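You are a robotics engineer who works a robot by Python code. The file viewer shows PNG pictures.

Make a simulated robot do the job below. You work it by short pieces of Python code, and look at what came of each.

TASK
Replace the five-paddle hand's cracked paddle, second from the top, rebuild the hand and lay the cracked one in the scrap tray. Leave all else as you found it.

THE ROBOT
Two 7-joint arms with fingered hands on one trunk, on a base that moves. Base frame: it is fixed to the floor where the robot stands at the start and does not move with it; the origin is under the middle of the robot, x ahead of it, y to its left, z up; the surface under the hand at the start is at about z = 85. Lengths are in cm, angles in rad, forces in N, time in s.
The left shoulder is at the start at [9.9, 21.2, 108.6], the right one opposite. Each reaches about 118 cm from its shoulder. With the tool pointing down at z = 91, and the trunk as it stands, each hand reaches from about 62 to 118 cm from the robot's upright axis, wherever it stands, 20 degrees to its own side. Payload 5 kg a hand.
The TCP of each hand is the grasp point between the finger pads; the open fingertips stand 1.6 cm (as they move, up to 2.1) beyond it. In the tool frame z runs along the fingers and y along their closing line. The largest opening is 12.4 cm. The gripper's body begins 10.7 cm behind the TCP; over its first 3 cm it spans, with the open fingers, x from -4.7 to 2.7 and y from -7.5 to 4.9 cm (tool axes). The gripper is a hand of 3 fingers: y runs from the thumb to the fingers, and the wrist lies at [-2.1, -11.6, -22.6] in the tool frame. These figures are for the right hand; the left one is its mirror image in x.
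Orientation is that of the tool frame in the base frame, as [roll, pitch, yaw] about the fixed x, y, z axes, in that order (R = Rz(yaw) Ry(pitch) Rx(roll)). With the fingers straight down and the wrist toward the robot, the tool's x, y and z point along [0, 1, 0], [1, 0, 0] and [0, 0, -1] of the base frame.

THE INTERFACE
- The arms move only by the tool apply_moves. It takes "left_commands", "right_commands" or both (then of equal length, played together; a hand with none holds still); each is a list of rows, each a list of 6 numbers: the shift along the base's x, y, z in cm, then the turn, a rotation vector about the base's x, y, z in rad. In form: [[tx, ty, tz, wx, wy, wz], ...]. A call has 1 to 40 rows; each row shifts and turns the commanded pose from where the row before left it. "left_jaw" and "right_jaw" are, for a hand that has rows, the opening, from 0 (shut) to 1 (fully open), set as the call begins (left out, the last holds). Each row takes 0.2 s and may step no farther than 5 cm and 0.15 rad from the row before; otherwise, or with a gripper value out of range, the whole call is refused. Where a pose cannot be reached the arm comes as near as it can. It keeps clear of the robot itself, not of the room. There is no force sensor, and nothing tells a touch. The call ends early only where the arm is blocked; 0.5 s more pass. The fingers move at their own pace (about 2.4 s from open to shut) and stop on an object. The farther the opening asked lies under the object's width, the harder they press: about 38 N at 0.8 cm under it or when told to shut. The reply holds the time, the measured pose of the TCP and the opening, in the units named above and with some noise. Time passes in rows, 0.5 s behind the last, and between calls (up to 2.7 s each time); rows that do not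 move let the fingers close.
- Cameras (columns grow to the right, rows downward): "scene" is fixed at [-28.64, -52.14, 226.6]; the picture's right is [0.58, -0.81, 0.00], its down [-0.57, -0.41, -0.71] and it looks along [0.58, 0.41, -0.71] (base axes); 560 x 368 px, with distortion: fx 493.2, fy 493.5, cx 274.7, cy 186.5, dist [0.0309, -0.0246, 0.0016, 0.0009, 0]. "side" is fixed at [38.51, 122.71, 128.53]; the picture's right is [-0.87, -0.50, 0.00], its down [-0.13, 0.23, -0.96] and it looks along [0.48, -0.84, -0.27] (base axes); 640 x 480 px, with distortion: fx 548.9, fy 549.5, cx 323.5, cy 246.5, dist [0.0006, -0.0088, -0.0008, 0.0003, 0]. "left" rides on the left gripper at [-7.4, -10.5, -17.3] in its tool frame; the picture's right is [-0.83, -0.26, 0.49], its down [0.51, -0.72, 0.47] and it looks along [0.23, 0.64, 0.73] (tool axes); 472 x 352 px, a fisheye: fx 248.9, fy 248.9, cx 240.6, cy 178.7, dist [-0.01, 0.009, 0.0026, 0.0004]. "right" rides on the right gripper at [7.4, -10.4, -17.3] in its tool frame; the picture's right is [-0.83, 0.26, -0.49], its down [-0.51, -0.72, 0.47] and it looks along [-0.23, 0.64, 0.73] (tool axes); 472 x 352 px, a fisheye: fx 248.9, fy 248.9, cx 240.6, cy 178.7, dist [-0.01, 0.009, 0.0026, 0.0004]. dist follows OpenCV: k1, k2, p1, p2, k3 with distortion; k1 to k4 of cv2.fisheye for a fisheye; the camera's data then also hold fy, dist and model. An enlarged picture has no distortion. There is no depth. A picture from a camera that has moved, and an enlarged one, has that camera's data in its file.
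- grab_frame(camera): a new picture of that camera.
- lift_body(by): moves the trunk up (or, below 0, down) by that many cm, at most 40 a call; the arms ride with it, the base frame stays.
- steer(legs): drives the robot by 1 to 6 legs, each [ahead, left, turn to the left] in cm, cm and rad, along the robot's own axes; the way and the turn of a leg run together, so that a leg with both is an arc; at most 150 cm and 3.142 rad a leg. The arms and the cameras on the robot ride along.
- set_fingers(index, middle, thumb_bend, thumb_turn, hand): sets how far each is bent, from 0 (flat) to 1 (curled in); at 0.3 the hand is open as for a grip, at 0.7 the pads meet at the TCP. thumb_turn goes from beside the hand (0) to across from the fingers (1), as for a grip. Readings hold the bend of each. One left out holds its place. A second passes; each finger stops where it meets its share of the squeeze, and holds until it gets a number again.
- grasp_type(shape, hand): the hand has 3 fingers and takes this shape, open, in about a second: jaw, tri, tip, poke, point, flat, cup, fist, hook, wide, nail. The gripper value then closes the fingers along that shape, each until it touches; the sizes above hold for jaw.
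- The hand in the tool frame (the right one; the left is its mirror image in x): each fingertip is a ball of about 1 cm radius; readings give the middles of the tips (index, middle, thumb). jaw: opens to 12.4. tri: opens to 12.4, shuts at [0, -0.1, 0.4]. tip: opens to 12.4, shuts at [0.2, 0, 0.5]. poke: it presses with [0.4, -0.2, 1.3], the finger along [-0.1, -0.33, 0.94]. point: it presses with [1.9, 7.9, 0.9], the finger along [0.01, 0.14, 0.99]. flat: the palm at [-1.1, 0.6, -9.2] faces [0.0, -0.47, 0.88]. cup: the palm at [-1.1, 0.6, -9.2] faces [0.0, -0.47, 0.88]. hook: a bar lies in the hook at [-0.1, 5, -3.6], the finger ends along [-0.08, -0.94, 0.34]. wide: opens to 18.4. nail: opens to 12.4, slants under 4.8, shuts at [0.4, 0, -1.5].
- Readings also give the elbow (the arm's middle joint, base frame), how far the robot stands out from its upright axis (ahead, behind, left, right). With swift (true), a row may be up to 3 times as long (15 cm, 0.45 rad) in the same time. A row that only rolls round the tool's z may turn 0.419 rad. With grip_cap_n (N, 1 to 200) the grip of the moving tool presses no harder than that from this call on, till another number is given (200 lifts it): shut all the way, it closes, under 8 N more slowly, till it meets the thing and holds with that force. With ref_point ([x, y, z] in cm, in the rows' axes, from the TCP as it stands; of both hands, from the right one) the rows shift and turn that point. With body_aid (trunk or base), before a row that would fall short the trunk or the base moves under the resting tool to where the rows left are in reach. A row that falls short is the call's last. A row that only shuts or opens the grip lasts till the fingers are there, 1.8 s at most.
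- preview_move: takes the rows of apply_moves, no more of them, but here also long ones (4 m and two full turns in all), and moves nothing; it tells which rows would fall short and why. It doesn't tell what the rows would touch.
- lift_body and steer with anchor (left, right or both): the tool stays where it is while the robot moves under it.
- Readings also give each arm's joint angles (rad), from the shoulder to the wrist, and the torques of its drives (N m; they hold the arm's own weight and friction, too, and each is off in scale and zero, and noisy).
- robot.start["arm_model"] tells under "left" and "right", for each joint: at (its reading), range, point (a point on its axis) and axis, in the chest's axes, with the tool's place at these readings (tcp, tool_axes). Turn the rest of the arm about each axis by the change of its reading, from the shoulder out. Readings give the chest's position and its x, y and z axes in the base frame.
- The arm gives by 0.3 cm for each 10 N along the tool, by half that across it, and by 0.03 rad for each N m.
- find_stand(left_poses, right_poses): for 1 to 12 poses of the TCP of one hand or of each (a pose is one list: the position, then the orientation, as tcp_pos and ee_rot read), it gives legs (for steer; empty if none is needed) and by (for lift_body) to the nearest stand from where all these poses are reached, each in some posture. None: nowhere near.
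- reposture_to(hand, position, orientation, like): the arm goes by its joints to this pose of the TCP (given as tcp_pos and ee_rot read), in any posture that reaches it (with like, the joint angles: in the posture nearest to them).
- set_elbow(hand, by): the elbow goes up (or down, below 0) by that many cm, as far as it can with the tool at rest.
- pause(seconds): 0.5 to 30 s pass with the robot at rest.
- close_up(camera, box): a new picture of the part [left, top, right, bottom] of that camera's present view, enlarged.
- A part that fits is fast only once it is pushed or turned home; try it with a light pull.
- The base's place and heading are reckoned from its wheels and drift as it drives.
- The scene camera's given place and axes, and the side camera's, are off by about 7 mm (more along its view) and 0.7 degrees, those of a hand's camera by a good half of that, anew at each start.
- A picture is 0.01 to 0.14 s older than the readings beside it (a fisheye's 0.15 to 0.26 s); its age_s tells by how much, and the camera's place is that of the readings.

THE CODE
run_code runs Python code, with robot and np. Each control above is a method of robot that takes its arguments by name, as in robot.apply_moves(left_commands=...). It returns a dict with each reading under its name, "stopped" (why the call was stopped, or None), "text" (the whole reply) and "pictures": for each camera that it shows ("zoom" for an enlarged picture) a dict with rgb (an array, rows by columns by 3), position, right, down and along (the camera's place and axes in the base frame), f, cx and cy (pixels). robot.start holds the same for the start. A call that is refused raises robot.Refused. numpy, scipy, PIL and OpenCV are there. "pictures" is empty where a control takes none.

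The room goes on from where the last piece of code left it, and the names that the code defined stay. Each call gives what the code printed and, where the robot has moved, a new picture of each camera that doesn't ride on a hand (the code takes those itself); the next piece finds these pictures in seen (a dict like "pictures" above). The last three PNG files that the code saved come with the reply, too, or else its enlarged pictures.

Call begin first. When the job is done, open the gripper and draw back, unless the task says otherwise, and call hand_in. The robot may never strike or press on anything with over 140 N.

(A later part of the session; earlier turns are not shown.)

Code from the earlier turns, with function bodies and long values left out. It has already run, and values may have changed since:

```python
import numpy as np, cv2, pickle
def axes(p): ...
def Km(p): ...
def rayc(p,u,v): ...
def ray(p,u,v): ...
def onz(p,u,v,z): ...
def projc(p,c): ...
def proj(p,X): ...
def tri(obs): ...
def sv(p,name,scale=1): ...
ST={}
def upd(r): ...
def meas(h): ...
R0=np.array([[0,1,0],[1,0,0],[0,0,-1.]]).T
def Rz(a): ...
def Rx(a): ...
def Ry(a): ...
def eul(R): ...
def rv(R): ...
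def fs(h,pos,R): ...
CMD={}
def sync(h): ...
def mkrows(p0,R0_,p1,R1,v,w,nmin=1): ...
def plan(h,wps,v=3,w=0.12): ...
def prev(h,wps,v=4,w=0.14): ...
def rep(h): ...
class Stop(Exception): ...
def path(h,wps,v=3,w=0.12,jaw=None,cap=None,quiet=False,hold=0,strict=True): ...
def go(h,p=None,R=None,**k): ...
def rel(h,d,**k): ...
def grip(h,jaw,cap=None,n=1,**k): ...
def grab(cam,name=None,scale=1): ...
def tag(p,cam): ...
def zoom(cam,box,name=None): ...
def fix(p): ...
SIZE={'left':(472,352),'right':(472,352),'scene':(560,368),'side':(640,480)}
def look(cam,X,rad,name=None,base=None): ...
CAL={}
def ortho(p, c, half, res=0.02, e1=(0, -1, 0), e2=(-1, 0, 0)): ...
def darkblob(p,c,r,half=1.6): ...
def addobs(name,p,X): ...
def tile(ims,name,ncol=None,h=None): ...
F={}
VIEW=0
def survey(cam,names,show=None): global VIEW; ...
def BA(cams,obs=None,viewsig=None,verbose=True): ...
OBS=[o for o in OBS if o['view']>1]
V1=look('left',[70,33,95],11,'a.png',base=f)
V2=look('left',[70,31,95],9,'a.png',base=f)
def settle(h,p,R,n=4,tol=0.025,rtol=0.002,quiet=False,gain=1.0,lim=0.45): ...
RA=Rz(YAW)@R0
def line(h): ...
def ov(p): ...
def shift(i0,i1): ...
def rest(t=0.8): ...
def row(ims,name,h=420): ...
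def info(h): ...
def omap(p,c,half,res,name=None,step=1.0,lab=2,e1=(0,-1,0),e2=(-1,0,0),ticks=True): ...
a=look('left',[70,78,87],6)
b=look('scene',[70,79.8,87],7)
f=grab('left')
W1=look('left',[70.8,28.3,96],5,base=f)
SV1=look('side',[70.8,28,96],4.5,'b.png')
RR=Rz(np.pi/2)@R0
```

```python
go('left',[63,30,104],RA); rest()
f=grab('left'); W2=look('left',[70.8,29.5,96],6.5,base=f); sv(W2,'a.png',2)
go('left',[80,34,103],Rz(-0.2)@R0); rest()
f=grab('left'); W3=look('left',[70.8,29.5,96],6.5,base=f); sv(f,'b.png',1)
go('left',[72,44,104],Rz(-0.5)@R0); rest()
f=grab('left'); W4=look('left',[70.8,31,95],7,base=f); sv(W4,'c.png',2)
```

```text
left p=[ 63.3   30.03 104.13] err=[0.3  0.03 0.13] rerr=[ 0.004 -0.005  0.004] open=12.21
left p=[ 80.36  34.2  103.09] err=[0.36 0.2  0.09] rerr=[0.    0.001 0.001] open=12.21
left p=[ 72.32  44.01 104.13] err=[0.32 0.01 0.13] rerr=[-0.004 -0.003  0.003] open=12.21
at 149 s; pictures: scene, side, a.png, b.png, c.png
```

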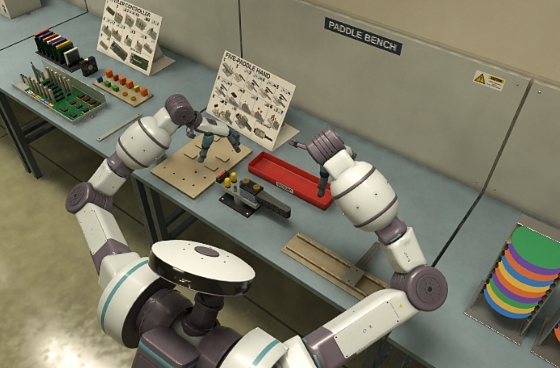

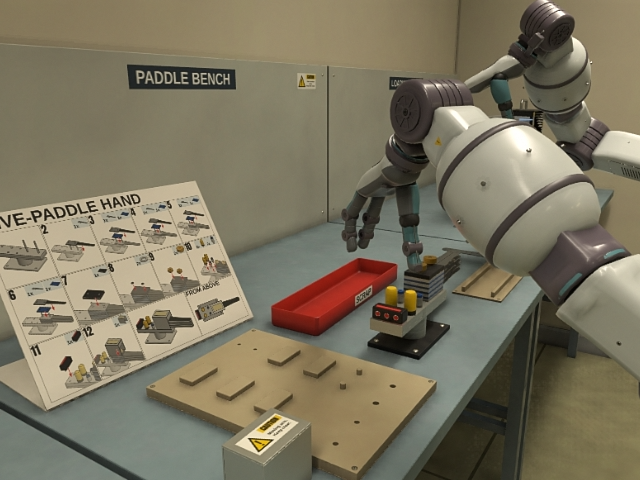

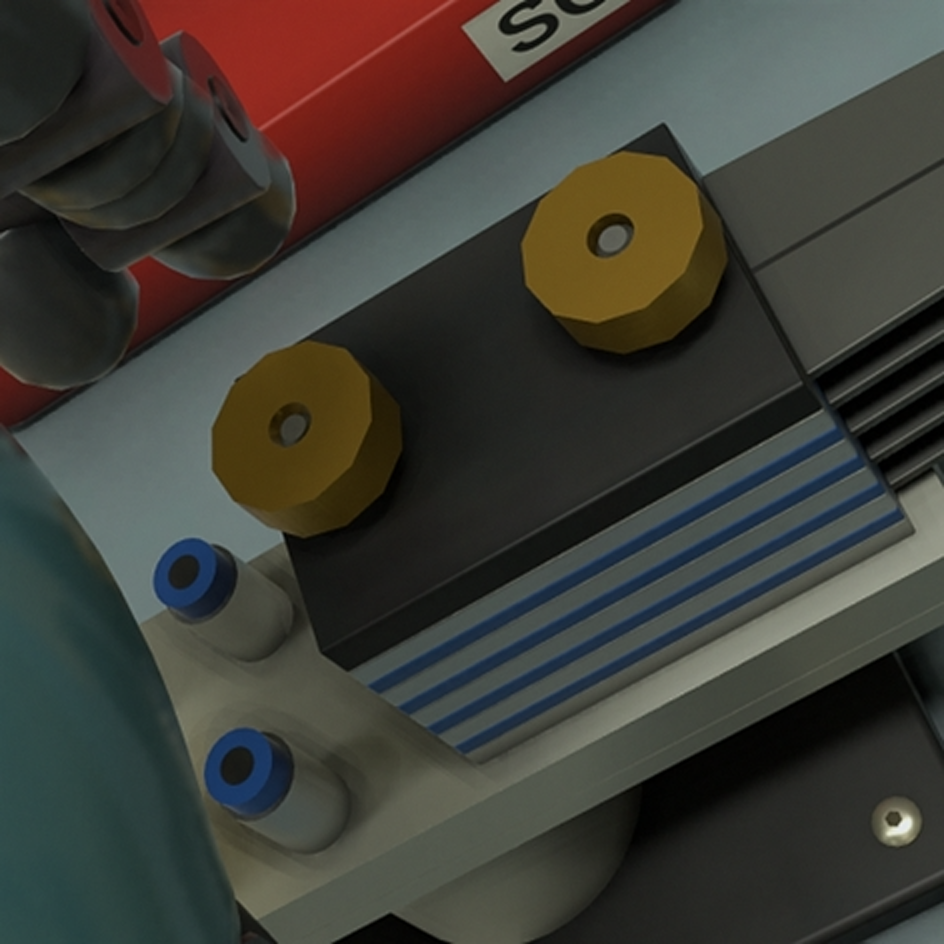

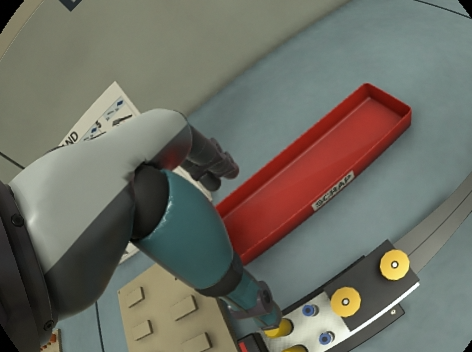

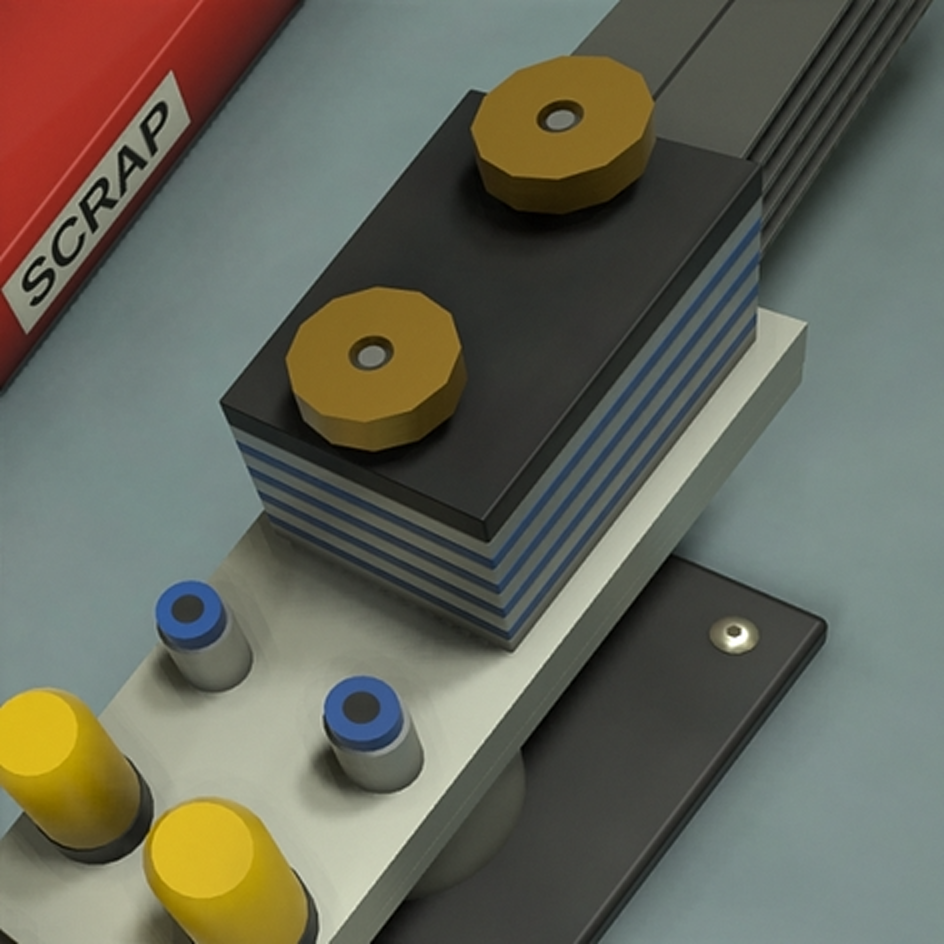

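```python
go('left',[70,58,108],RA)
path('right',[([74,-4,110],Rz(np.pi/4)@R0),([82,8,102],RR)]); rest()
f=grab('right'); X1=look('right',[70.8,29.5,96],6.5,base=f); sv(X1,'a.png',2); sv(f,'c.png')
go('right',[72,16,106],R0); rest()
f=grab('right'); X2=look('right',[70.8,29.5,96],7,base=f); sv(X2,'b.png',2)
print(ST['right_elbow'],ST['right_joint angles'])
```

```text
left p=[ 70.11  58.23 107.9 ] err=[ 0.11  0.23 -0.1 ] rerr=[-0.008 -0.001  0.003] open=12.21
right p=[ 82.11   8.07 102.08] err=[0.11 0.07 0.08] rerr=[ 0.005  0.001 -0.002] open=12.37
right p=[ 71.96  15.87 106.15] err=[-0.04 -0.13  0.15] rerr=[ 0.    -0.005  0.001] open=12.37
[56.92, -28.43, 114.62] [2.327, 0.216, -1.26, 1.745, 1.08, -1.815, 1.382]
at 160 s; pictures: scene, side, a.png, c.png, b.png
```

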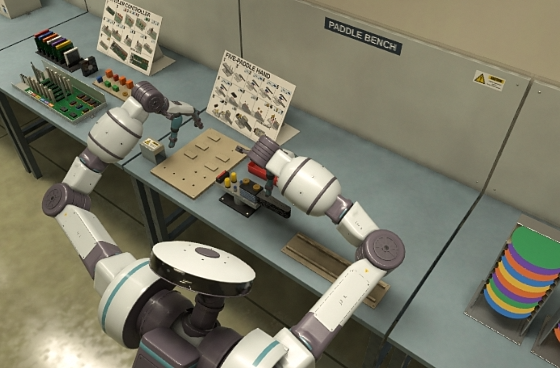

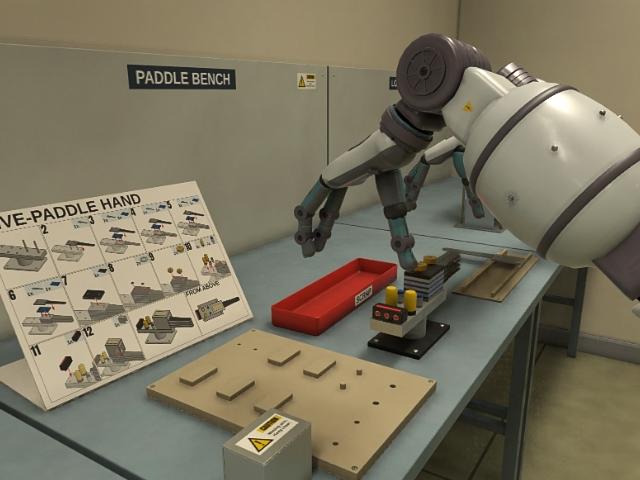

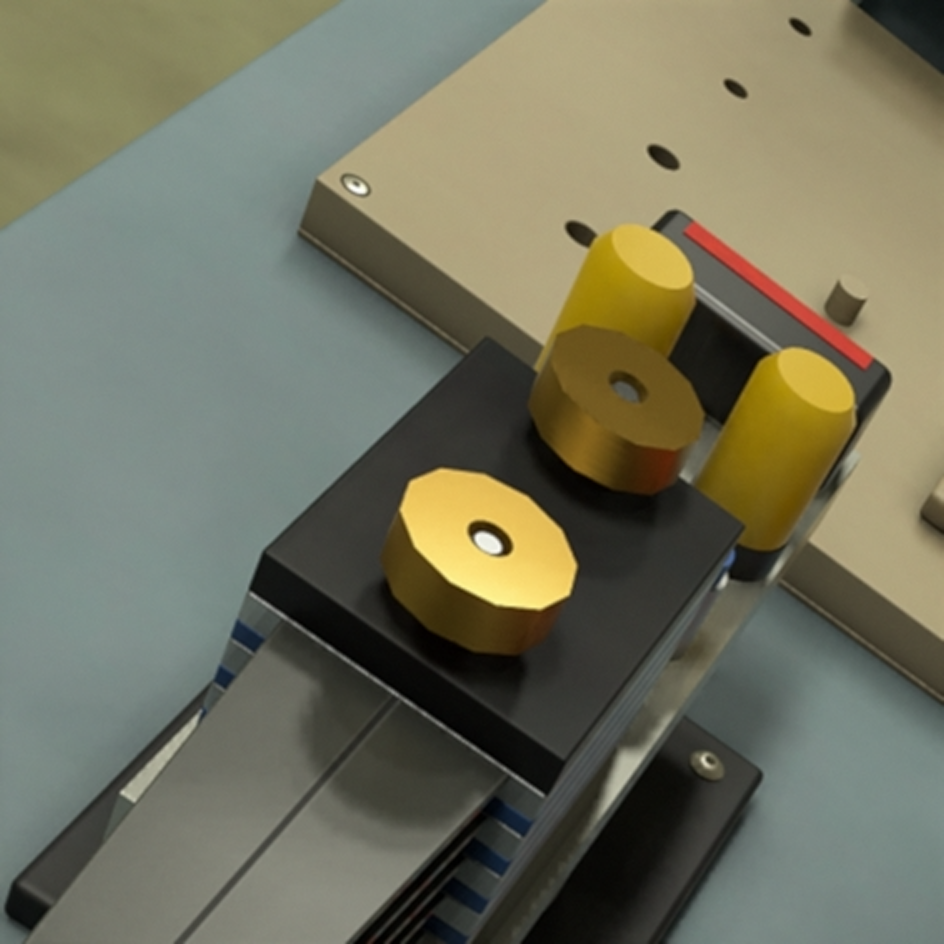

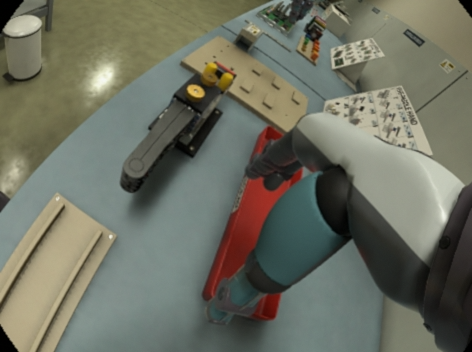

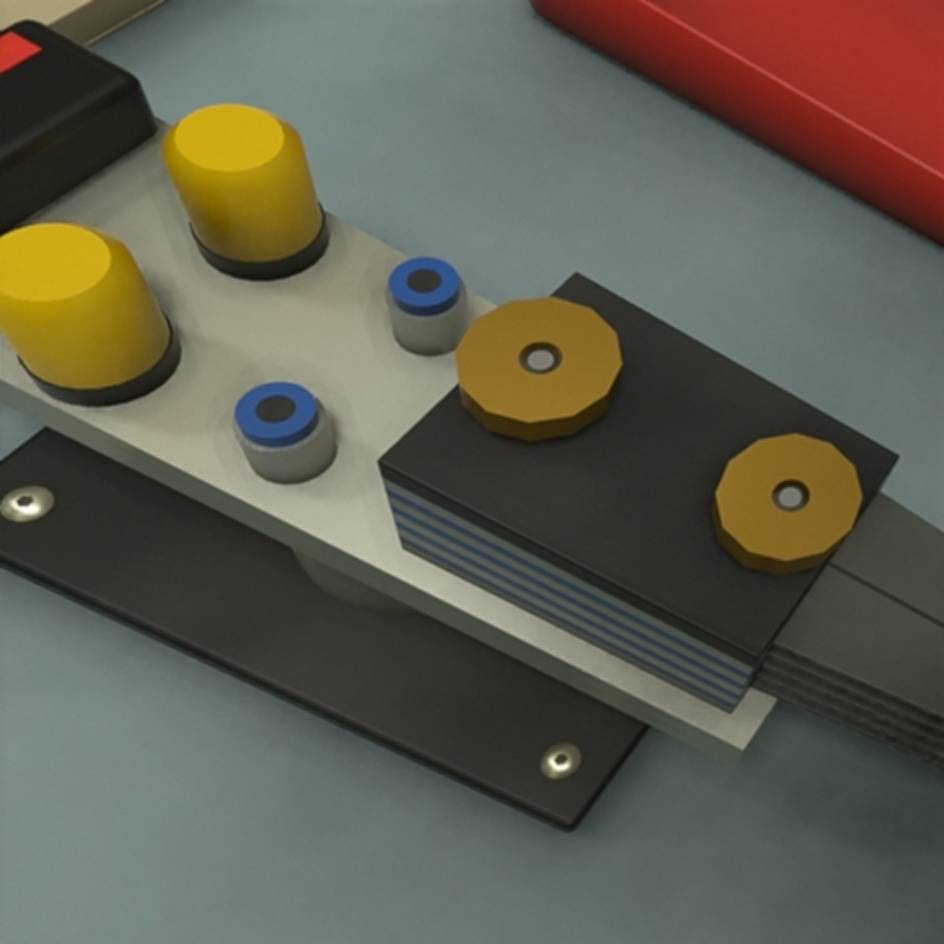

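```python
def addpix(p,d,scale=2):
    global VIEW
    VIEW+=1; p['view']=VIEW
    for n,(U,V) in d.items():
        u,v=((U+.5)/scale-.5,(V+.5)/scale-.5)
        OBS.append(dict(n=n,cam=p['cam'],pos0=p['pos0'],ax0=p['ax0'],c=rayc(p,u,v),view=VIEW))
        if n not in F: F[n]=[onz(p,u,v,94),0.3]
addpix(W1,dict(P1=(188,442),P2=(590,239),cA=(39,370),cB=(562,96),cC=(838,411),cD=(228,695),b2=(45,793),s2=(686,827),dC=(906,560),botD=(297,786),botC=(826,546),N1=(187,439),N2=(590,236)))
addpix(W2,dict(P1=(292,428),P2=(612,239),cB=(665,123),cC=(806,382),cD=(322,651),b1=(184,570),b2=(237,766),s2=(894,819),botD=(477,764),botC=(914,531),N1=(289,425),N2=(610,235)))
addpix(W4,dict(P1=(372,356),P2=(561,119),cA=(220,402),cB=(470,90),cC=(762,165),cD=(485,520),b1=(188,608),b2=(360,708),s2=(734,631),dC=(807,324),botD=(512,651),botC=(756,340),N1=(371,353),N2=(561,116)))
addpix(SV1,dict(N1=(265,163),N2=(373,94),cA=(107,240),cB=(272,136),cC=(519,177),cD=(366,286),b1=(69,433),b2=(262,471),dC=(543,424)),scale=1)
addpix(X1,dict(N1=(628,387),N2=(490,538),P2=(488,542),cD=(488,337),cA=(744,526),cB=(563,762),cC=(264,552),H1=(800,26),H2=(736,88),H3=(663,157),dC=(120,794)))
addpix(X2,dict(N1=(541,357),N2=(791,495),P1=(540,360),P2=(790,497),cA=(577,272),cB=(899,457),cC=(757,658),cD=(380,460),b1=(424,280),b2=(275,408),s1=(26,500),s2=(561,759),dC=(743,750),botC=(731,711),botD=(403,548)))
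addpix(V1,dict(s1=(98,301),s2=(259,243),b1=(114,185),b2=(144,228)),scale=1)
c,P=BA(['left','right','side'],viewsig=(0.06,0.0015))
CAL.update(c)
for n in P: F[n][0]=P[n]
```

```text
rms 0.012726247131630722
left [-0.191 -0.07   0.247] [0.565 1.951 4.397] sd [0.09  0.099 0.111] [1.793 1.646 1.715]
right [-0.314 -0.271 -0.337] [ 0.901 -2.302 -0.274] sd [0.096 0.107 0.123] [1.828 1.846 1.984]
side [ 0.597 -0.53  -0.209] [ 1.664  6.167 -6.326] sd [0.245 0.305 0.36 ] [3.203 2.804 2.758]
H1 [66.711 70.447 86.604] [0.091 0.074 0.152]
H2 [66.484 64.964 86.586] [0.087 0.073 0.148]
H3 [66.253 59.472 86.561] [0.084 0.075 0.145]
H4 [66.024 53.982 86.546] [0.083 0.079 0.155]
H5 [91.313 54.399 86.474] [0.116 0.08  0.174]
H6 [94.926 54.245 86.466] [0.129 0.083 0.179]
N1 [70.975 30.784 98.48 ] [0.064 0.059 0.147]
N2 [70.758 25.689 98.462] [0.064 0.057 0.149]
P1 [70.959 30.787 98.404] [0.065 0.059 0.148]
P2 [70.749 25.693 98.397] [0.064 0.057 0.149]
b1 [72.959 34.738 94.275] [0.065 0.064 0.152]
b2 [69.334 34.907 94.277] [0.068 0.064 0.151]
botC [68.256 24.631 91.973] [0.069 0.061 0.162]
botD [68.551 32.044 92.037] [0.069 0.063 0.159]
cA [73.498 31.847 96.927] [0.062 0.06  0.149]
cB [73.172 24.399 96.903] [0.062 0.058 0.152]
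cC [68.243 24.609 96.903] [0.067 0.058 0.151]
cD [68.571 32.038 96.935] [0.067 0.06  0.148]
dC [67.701 23.977 91.882] [0.069 0.061 0.158]
s1 [67.625 40.12  86.265] [0.078 0.076 0.179]
s2 [67.057 27.586 86.171] [0.073 0.066 0.174]
2 [0.003 0.008 0.004 0.009 0.005 0.007] [-0.027 -0.058  0.111  0.003  1.171 -0.293]
3 [0.002 0.004 0.004 0.001 0.004 0.007] [ 0.034  0.055  0.095  1.726 -0.172 -1.4  ]
4 [0.01  0.004 0.007 0.003 0.006] [-0.05  -0.033 -0.065 -0.7    0.864  1.732]
5 [0.003 0.004 0.006 0.009 0.004 0.007] [ 0.004  0.01  -0.08  -0.156  0.72   0.679]
6 [0.004 0.004] [ 0.051 -0.009 -0.032 -0.093 -1.672  0.113]
7 [0.002 0.005 0.01  0.002 0.006] [-0.03   0.047 -0.078 -0.981 -0.412 -0.705]
8 [0.004 0.003 0.003 0.002 0.002] [ 0.016  0.018  0.044  0.838 -0.019 -0.1  ]
9 [0.002 0.002 0.004 0.002 0.001 0.003] [ 0.011  0.018 -0.058  0.49  -0.954  0.074]
10 [0.008 0.01  0.017 0.016 0.011 0.006 0.012 0.009 0.01  0.014 0.014 0.008 0.011] [ 0.013  0.07  -0.011 -0.289  0.242 -0.305]
11 [0.01  0.014 0.004 0.024 0.006 0.013 0.013 0.015 0.024 0.012 0.014 0.007] [ 0.052 -0.007  0.004 -0.374 -0.892  0.191]
12 [0.005 0.008 0.015 0.025 0.012 0.026 0.016 0.027 0.007 0.006 0.013 0.028 0.005 0.013] [-0.028  0.011  0.038 -0.42   0.075  1.161]
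13 [0.003 0.02  0.017 0.012 0.008 0.006 0.011 0.02  0.013] [ 0.003 -0.003 -0.001  0.015  0.054 -0.056]
14 [0.002 0.01  0.005 0.014 0.004 0.015 0.004 0.001 0.01  0.017 0.009] [-0.005  0.004  0.021  1.274  0.226  0.375]
15 [0.008 0.006 0.006 0.006 0.016 0.017 0.019 0.012 0.014 0.025 0.022 0.002 0.011 0.029 0.019] [-0.002 -0.01  -0.029 -1.243 -0.307 -0.384]
16 [0.022 0.027 0.005 0.048] [-0.051 -0.125  0.037 -0.025  1.118 -0.992]
at 160 s; pictures: none, as the robot has not moved
```

```python
YAW=-0.042; RA=Rz(YAW)@R0
N1=F['N1'][0].copy(); N2=F['N2'][0].copy()
go('right',[84,2,104],RR)
for s in (1,-1):
    wps=[([N1[0],N1[1],106],RA),([N1[0],N1[1],98.7],RA)]
    rows,_,_=plan('left',wps,v=20,w=1)
    rows+=[[0,0,0,0,0,s*0.2]]*12
    print(len(rows)-12,robot.preview_move(left_commands=rows)['text'])
```

```text
right p=[ 84.12   1.91 104.18] err=[ 0.12 -0.09  0.18] rerr=[ 0.007 -0.001 -0.004] open=12.37
3 every row is in reach
left fingertips at the last pose, as now bent (base frame): [[66.6, 36.5, 98.3], [65.1, 34.8, 98.2], [76.4, 25.7, 98.5]]
3 every row is in reach
left fingertips at the last pose, as now bent (base frame): [[65.2, 26.8, 98.3], [66.7, 25.1, 98.2], [76.8, 35.5, 98.5]]
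at 164 s; pictures: scene, side
```

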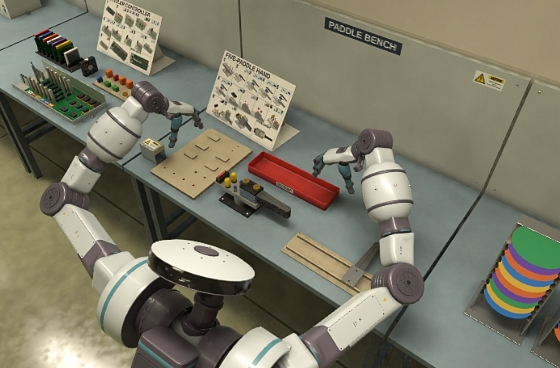

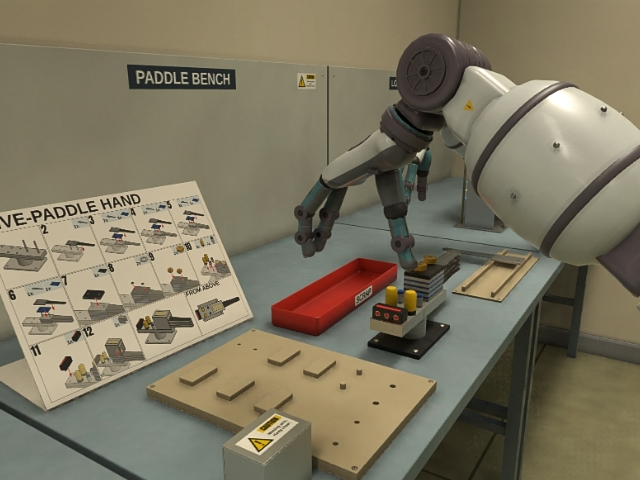

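```python
lib6=r'''
def rest(t=0.8): return upd(robot.pause(seconds=t))
def rebias(h,n=8,amp=0.3,quiet=False):
    p0,R_=CMD[h]; E=[];A=[]
    D=[[1,1,0],[-1,1,.5],[-1,-1,1],[1,-1,.5],[0,1,1],[1,0,0],[0,-1,.5],[-1,0,1]][:n-1]+[[0,0,0]]
    for d in D:
        go(h,p0+amp*np.array(d),R_,quiet=True,hold=1); p,R=meas(h); E.append(p-CMD[h][0]); A.append(rv(R@R_.T))
    e=np.mean(E,0)
    if not quiet: print('bias',h,e,'sd',np.std(E,0),'rot',np.mean(A,0)*1000)
    CMD[h]=(p0+e,R_); go(h,p0,R_,quiet=True)
'''
exec(lib6)
upd(robot.grasp_type(shape='tip',hand='left'))
go('left',[N1[0],N1[1],106],RA,jaw=3.9/12.4); go('left',[N1[0],N1[1],101],RA,v=1.5)
rebias('left'); rest(); info('left'); print(rep('left'))
def views(X,rad=4,cams=('left','right','side'),name='a.png',h=472):
    ims=[look(c_,X,rad) for c_ in cams]; row(ims,name,h=h); return ims
views([N1[0],N1[1],99.3],4);
```

```text
left p=[ 71.1   30.68 105.89] err=[ 0.125 -0.104 -0.11 ] rerr=[ 0.002 -0.002 -0.005] open=3.78
left p=[ 71.09  30.9  100.98] err=[ 0.115  0.116 -0.02 ] rerr=[-0.    -0.002 -0.005] open=3.78
bias left [0.214 0.024 0.04 ] sd [0.069 0.07  0.069] rot [-0.052 -1.17  -4.796]
left open 3.78 tips [[-0.23, 2.89, 0.51], [1.31, -0.38, -5.75], [-0.06, -2.93, 0.39]] tq [26.08, 9.16, 15.95, 3.02, -0.81, 1.04, -0.07]
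left p=[ 70.95  30.66 101.05] err=[-0.025 -0.124  0.05 ] rerr=[-0.    -0.002 -0.005] open=3.78
at 175 s; pictures: scene, side, a.png
```

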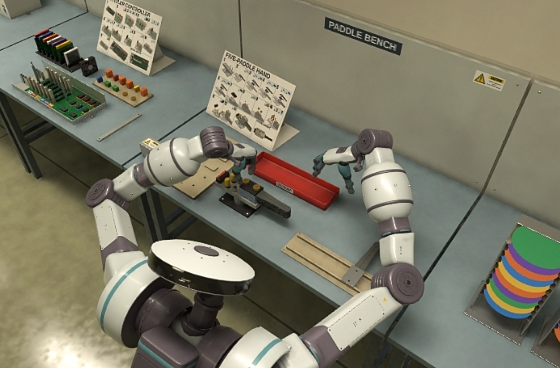

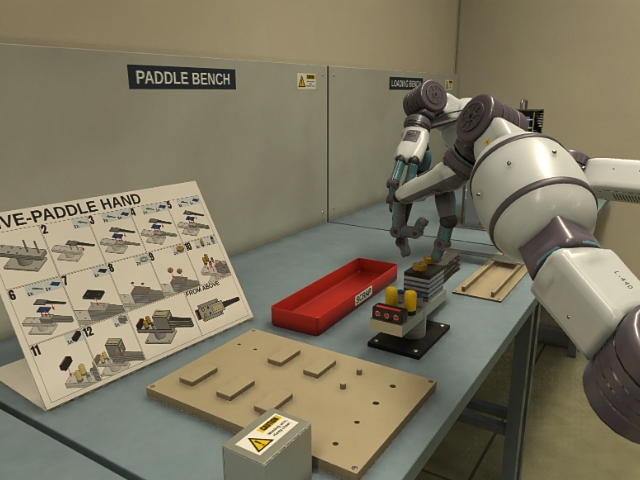

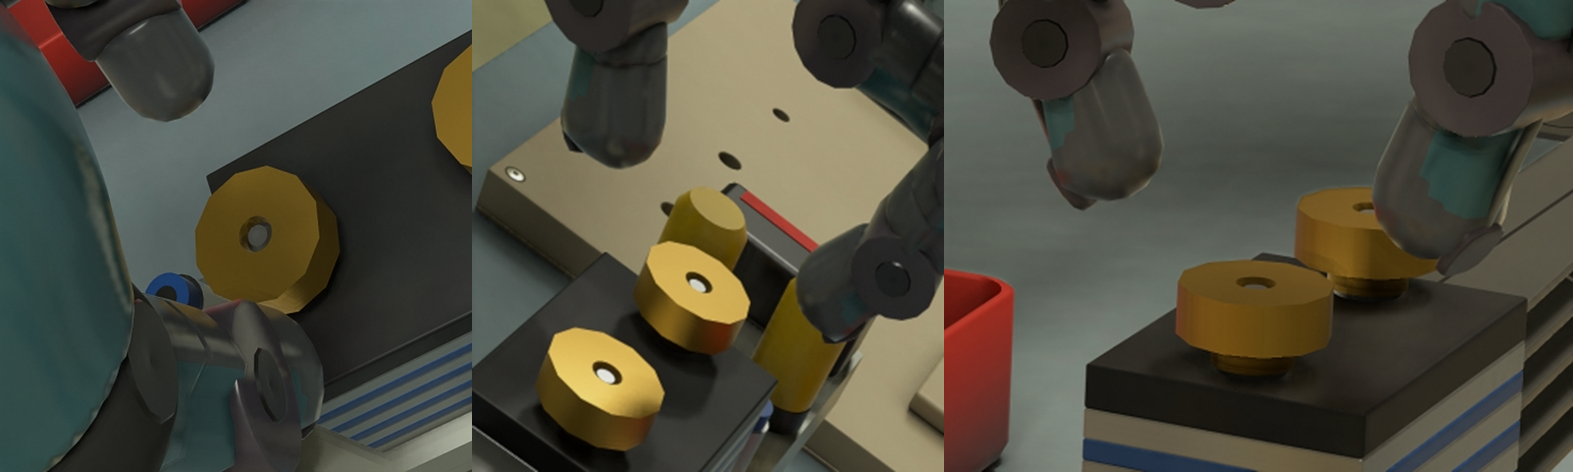

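```python
lib7=r'''
def upright(p,X,rad,n=520):
    X=np.array(X,float); o=np.array(p['position']); a=X-o; d=np.linalg.norm(a); a/=d
    r=np.cross(a,[0,0,1.]); r/=np.linalg.norm(r); dn=np.cross(a,r); f=n/2*d/rad
    q=dict(position=o,right=r,down=dn,along=a,f=f,cx=(n-1)/2,cy=(n-1)/2,cam=p['cam'])
    uu,vv=np.meshgrid(np.arange(n),np.arange(n)); D=((uu-q['cx'])/f)[...,None]*r+((vv-q['cy'])/f)[...,None]*dn+a
    uv=proj(p,o+D.reshape(-1,3)*d).reshape(n,n,2).astype(np.float32)
    q['rgb']=cv2.remap(p['rgb'],uv[...,0],uv[...,1],cv2.INTER_CUBIC); q['src']=p
    return q
def lookup(cam,X,rad,n=520):
    f=grab(cam); X=np.array(X,float); o=np.array(f['position']); a=X-o; a/=np.linalg.norm(a)
    r=np.cross(a,[0,0,1.]); r/=np.linalg.norm(r); dn=np.cross(a,r)
    uv=proj(f,np.array([X+rad*(i*r+j*dn)*(1 if cam in('side','scene') else 0.88) for i in(-1,1) for j in (-1,1)])); W,H=SIZE[cam]
    b=[max(0,uv[:,0].min()),max(0,uv[:,1].min()),min(W,uv[:,0].max()),min(H,uv[:,1].max())]
    return upright(zoom(cam,b),X,rad,n)
def tipsW(h,cmd=True):
    p,R=CMD[h] if cmd else meas(h); return p+np.array(ST[h+'_fingertips'])@R.T
def drawpts(im,q,pts,col=(0,255,0),s=4):
    for X in pts:
        u,v=proj(q,X)
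        if abs(u)<1e4 and abs(v)<1e4:
            u=int(round(u*16));v=int(round(v*16)); cv2.line(im,(u-16*s,v),(u+16*s,v),col,1,cv2.LINE_AA,4); cv2.line(im,(u,v-16*s),(u,v+16*s),col,1,cv2.LINE_AA,4)
def drawball(im,q,X,r,col=(0,255,255)):
    u,v=proj(q,X); rr=q['f']*r/np.linalg.norm(X-q['position']); cv2.circle(im,(int(u*16),int(v*16)),int(rr*16),col,1,cv2.LINE_AA,4)
def drawpoly(im,q,pts,col=(255,0,255),closed=True):
    uv=proj(q,np.array(pts)); cv2.polylines(im,[np.round(uv*16).astype(np.int32)],closed,col,1,cv2.LINE_AA,4)
def circ(c,r,R=np.eye(3),n=40):
    t=np.linspace(0,2*np.pi,n,endpoint=False); return np.array(c)+np.c_[r*np.cos(t),r*np.sin(t),0*t]@R.T
def views(X,rad=4,cams=('left','right','side'),name='a.png',n=520,tips=None,pts=(),polys=()):
    qs=[lookup(c_,X,rad,n) for c_ in cams]; ims=[]
    for q in qs:
        im=q['rgb'].copy(); drawpts(im,q,pts)
        for pl in polys: drawpoly(im,q,pl)
        if tips:
            for T in tipsW(tips): drawball(im,q,T,1.0)
        ims.append(im)
    if name: row(ims,name,h=n)
    return qs
'''
exec(lib7)
LM=[F[k][0] for k in ('N1','N2','cA','cB','cC','cD','b1','b2','dC')]
views([N1[0],N1[1],99.3],4.5,tips='left',pts=LM,n=600);
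```

```text
at 175 s; pictures: a.png
```

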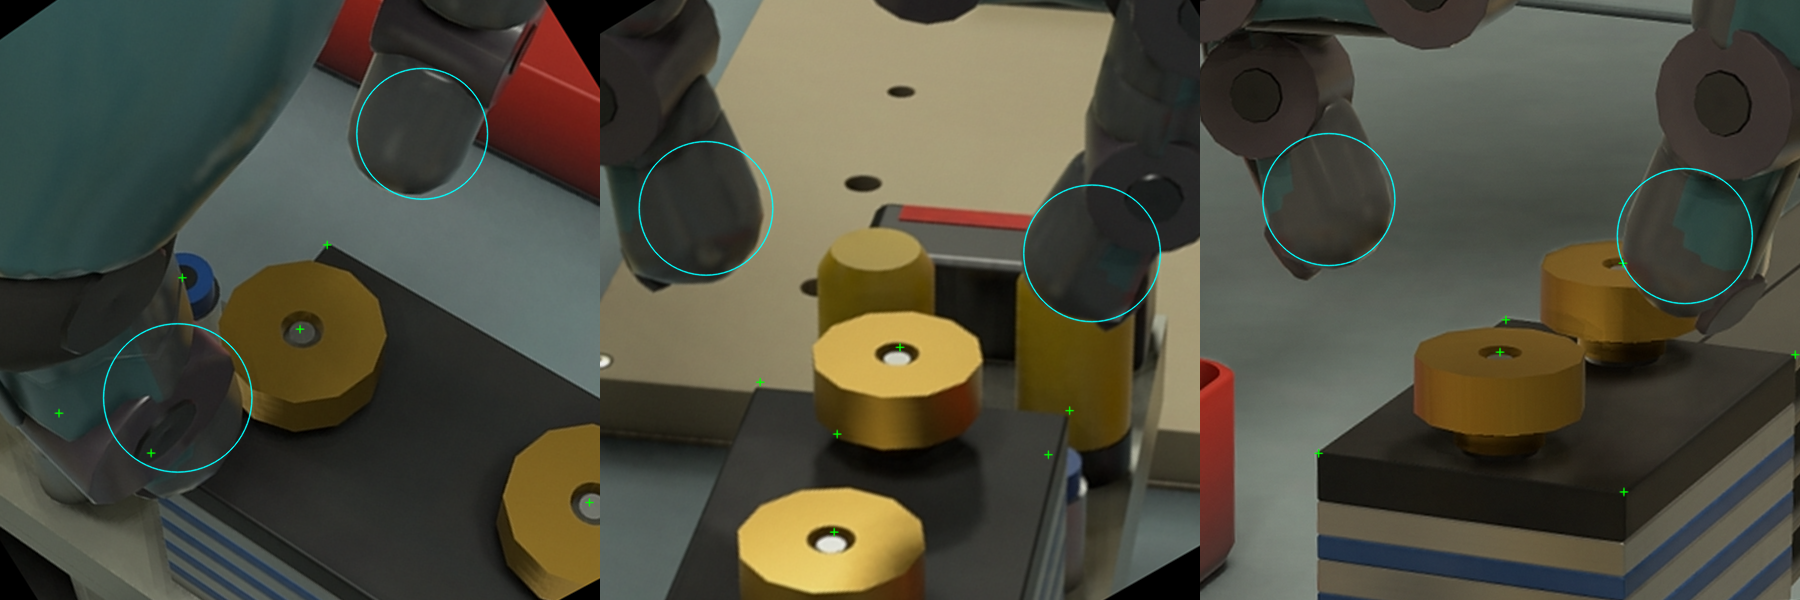

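```python
OFF=np.array([-0.14,-0.04,0])   # pinch centre in the tool frame
def at(Xc,R,off=OFF): return np.array(Xc,float)-R@off
go('left',at([N1[0],N1[1],98.7],RA),RA,v=0.6); rest(0.5); info('left')
grip('left',0,cap=8,n=6); rest(); info('left')
q0=views([N1[0],N1[1],98.3],3.5,name=None)
rel('left',[0,0,0.3],v=0.1); rest(); info('left')
q1=views([N1[0],N1[1],98.3],3.5,name=None)
tile(q0+q1,'a.png',ncol=3)
```

```text
left p=[71.02 30.8  98.72] err=[-0.    -0.122  0.02 ] rerr=[-0.    -0.002 -0.005] open=3.78
left open 3.78 tips [[-0.23, 2.89, 0.51], [1.31, -0.38, -5.75], [-0.06, -2.93, 0.39]] tq [25.85, 11.2, 15.84, 3.41, -0.81, 1.03, -0.07]
left p=[71.01 30.84 98.71] err=[-0.01  -0.082  0.01 ] rerr=[-0.    -0.002 -0.005] open=2.43
left open 2.43 tips [[-0.24, 2.1, 0.49], [1.35, -0.19, -7.11], [-0.05, -2.0, 0.3]] tq [26.43, 10.77, 16.8, 3.25, -0.89, 1.21, -0.03]
left p=[71.13 30.79 98.83] err=[ 0.11  -0.132 -0.17 ] rerr=[ 0.     0.001 -0.005] open=2.42
left open 2.42 tips [[-0.24, 2.1, 0.49], [1.35, -0.19, -7.11], [0.0, -2.04, 0.35]] tq [29.54, 11.45, 19.21, 3.26, -1.42, 1.74, 0.01]
at 181 s; pictures: scene, side, a.png
```

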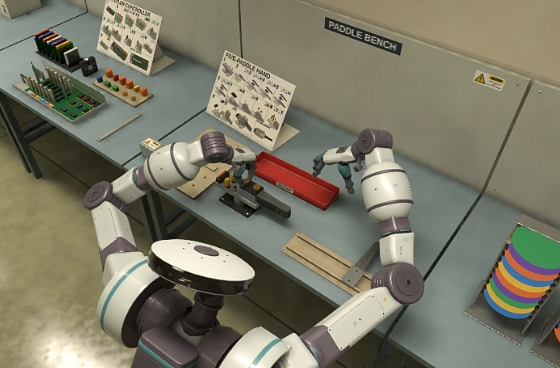

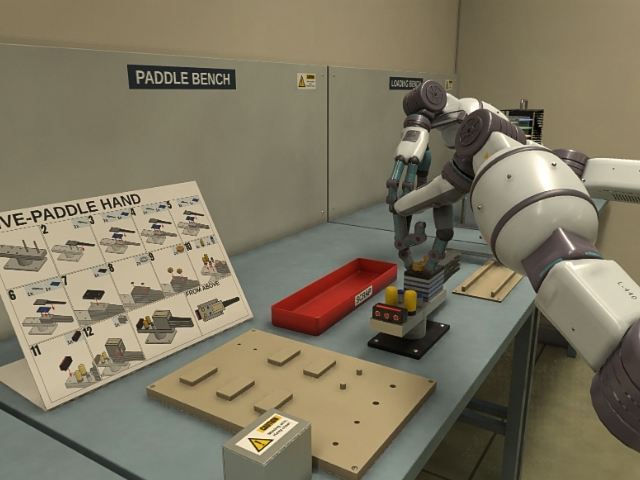

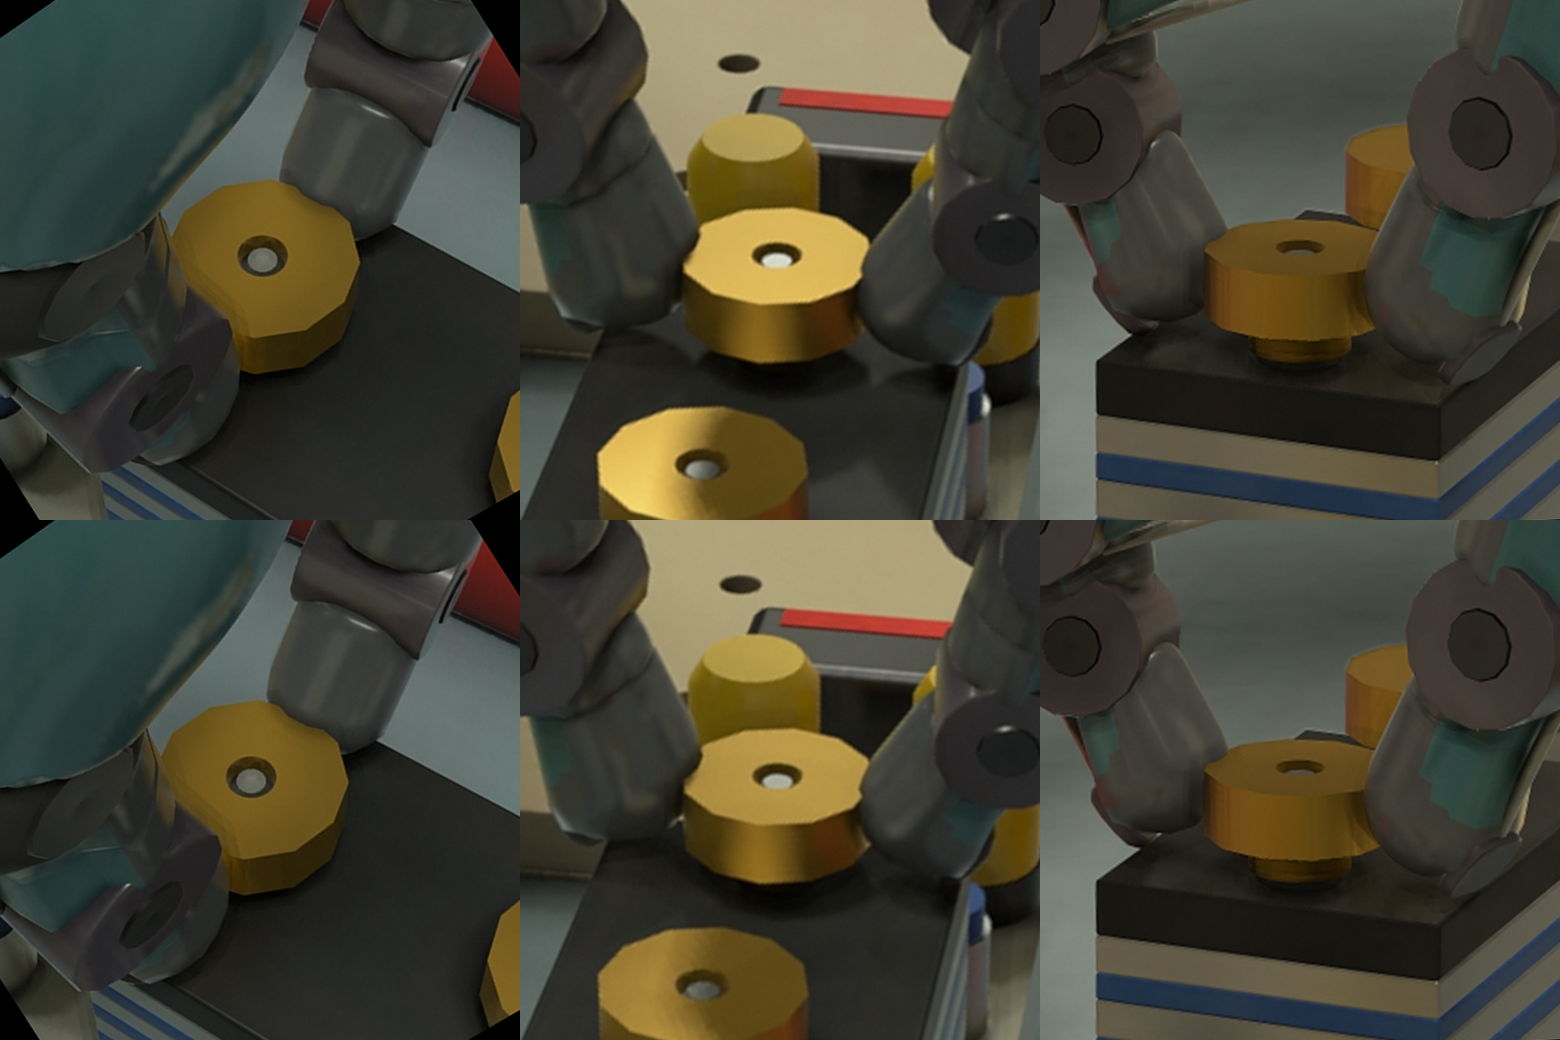

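```python
def turn(h,Xc,a0,a1,z0=None,z1=None,step=0.1,off=OFF,**k):
    n=max(1,int(np.ceil(abs(a1-a0)/step))); wps=[]
    for i in range(1,n+1):
        a=a0+(a1-a0)*i/n; R=Rz(a)@RA; z=Xc[2] if z0 is None else z0+(z1-z0)*i/n
        wps.append((at([Xc[0],Xc[1],z],R,off),R))
    return path(h,wps,w=0.4,**k)
C1=np.array([N1[0],N1[1],98.7])
go('left',at(C1,RA),RA,v=0.15,cap=15,jaw=0); rest(); info('left')
hb=[205,190,285,270]
z0=zoom('left',hb); qs=[]
a=0
for a1 in (0.09,0.18,0.26,0.52,0.78):
    turn('left',C1,a,a1,step=0.045,quiet=True); a=a1; rest(0.5); print(a,ST['left_joint torques'],ST['left_opening'],rv(meas('left')[1]@RA.T))
    if a1 in(0.26,0.78): qs+=[zoom('left',hb)]
q1=views([N1[0],N1[1],98.3],3.5,cams=('right','side'),name=None,n=472)
tile([z0]+qs+q1,'a.png',ncol=3)
```

```text
left p=[70.95 30.98 98.76] err=[-0.07   0.058  0.06 ] rerr=[-0.    -0.003 -0.005] open=2.30
left open 2.3 tips [[-0.17, 1.98, 0.5], [1.17, -0.23, -7.14], [-0.01, -1.96, 0.32]] tq [25.94, 10.5, 16.38, 3.19, -0.8, 1.16, -0.04]
0.09 [25.83, 9.96, 15.39, 3.29, -0.79, 0.94, -0.09] 2.11 [-0.002 -0.006  0.088]
0.18 [26.01, 10.06, 15.83, 3.48, -0.91, 1.29, 0.03] 2.2 [-0.004 -0.006  0.177]
0.26 [26.03, 8.46, 15.51, 2.94, -1.22, 1.15, 0.0] 1.87 [ 0.003 -0.     0.256]
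0.52 [26.81, 8.41, 15.98, 2.58, -1.23, 0.11, -0.12] 1.66 [-0.001 -0.001  0.516]
0.78 [28.11, 3.67, 16.59, 1.73, -1.48, 0.31, 0.01] 1.63 [-0.004 -0.008  0.773]
at 191 s; pictures: scene, side, a.png
```

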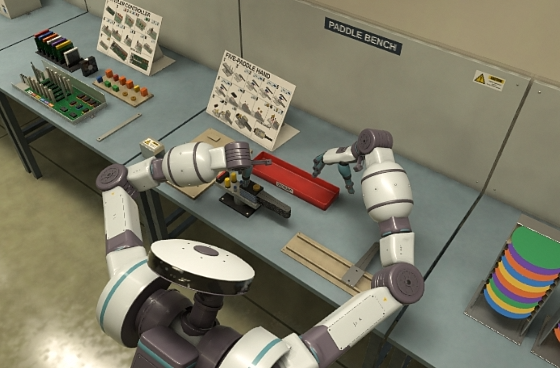

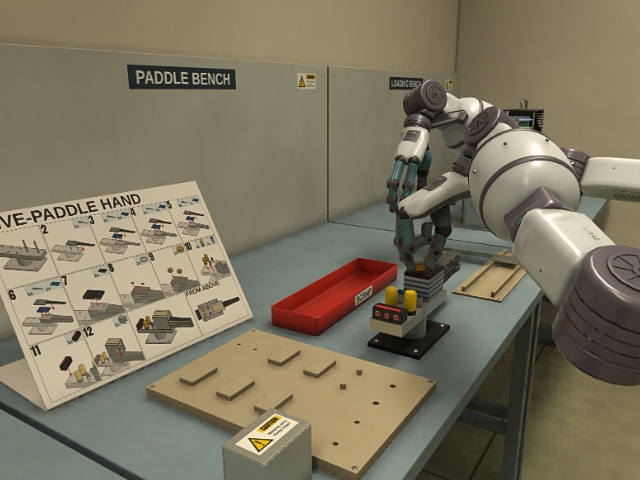

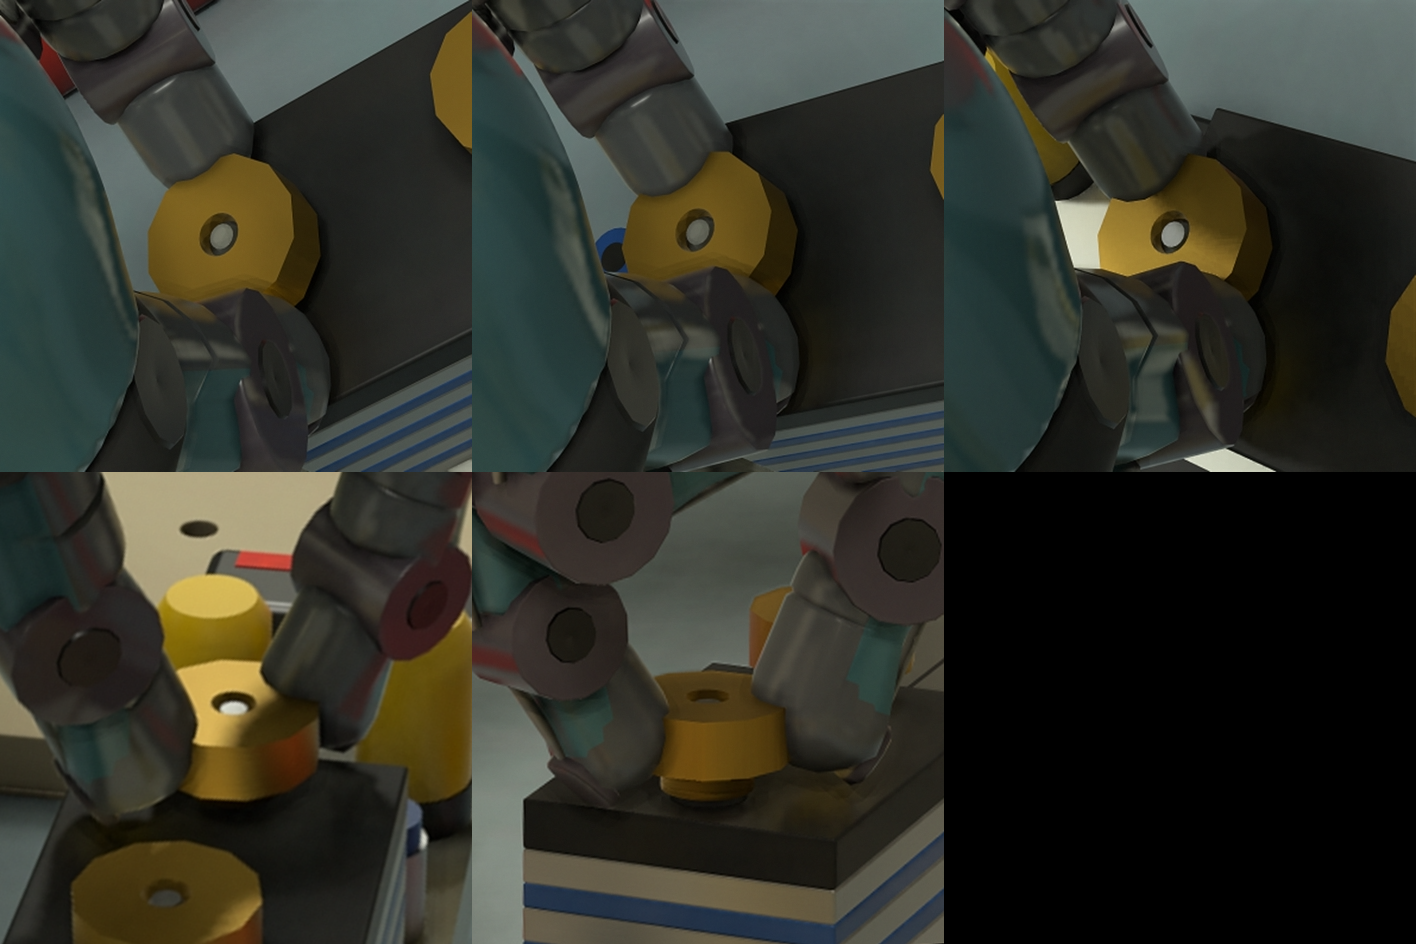

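```python
grip('left',3.6/12.4,cap=8,n=3); info('left')
turn('left',C1,0.78,0,step=0.13); rest(); info('left')
def nutside(N,p=None):
    p=p or look('side',[70.8,28,96],4.5)
    o=np.array(p['position']); a=N-o; a[2]=0; a/=np.linalg.norm(a); r=np.cross(a,[0,0,1.])
    return omap(p,[N[0],N[1],98.2],(1.8,2.0),0.01,e1=r,e2=(0,0,-1),step=0.5,lab=2,ticks=False)
A_=nutside(N1,SV1 if fix(SV1) else None); B_=nutside(N1)
def vshift(A_,B_,r0=130,r1=215,c0=125,c1=235):
    t=A_[r0:r1,c0:c1]; m=cv2.matchTemplate(B_[:,c0-15:c1+15],t,cv2.TM_CCOEFF_NORMED); _,s,_,(x,y)=cv2.minMaxLoc(m); return (r0-y)*0.01,(x-15)*0.01,round(s,2)
print(vshift(A_,B_))
for W_ in (W1,W2,W3,W4,V1,V2,X1,X2): fix(W_)
pl=look('left',N1,3)
row([A_,B_,omap(W1,N1,1.8,0.009,ticks=False),omap(pl,N1,1.8,0.009,ticks=False)],'a.png',h=401)
```

```text
left p=[70.94 30.99 98.76] err=[0.03  0.076 0.06 ] rerr=[-0.001 -0.005 -0.004] open=3.71
left open 3.71 tips [[-0.1, 2.73, 0.53], [1.22, -0.37, -5.69], [-0.01, -2.89, 0.32]] tq [28.24, 3.68, 16.25, 2.13, -1.25, 0.23, -0.09]
left p=[71.02 30.96 98.78] err=[-0.     0.038  0.08 ] rerr=[ 0.006 -0.004 -0.002] open=3.71
left open 3.71 tips [[-0.1, 2.73, 0.53], [1.22, -0.37, -5.69], [-0.01, -2.89, 0.32]] tq [24.42, 5.46, 17.01, 1.94, -0.91, 1.0, -0.04]
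(0.01, 0.0, 0.93)
at 195 s; pictures: scene, side, a.png
```

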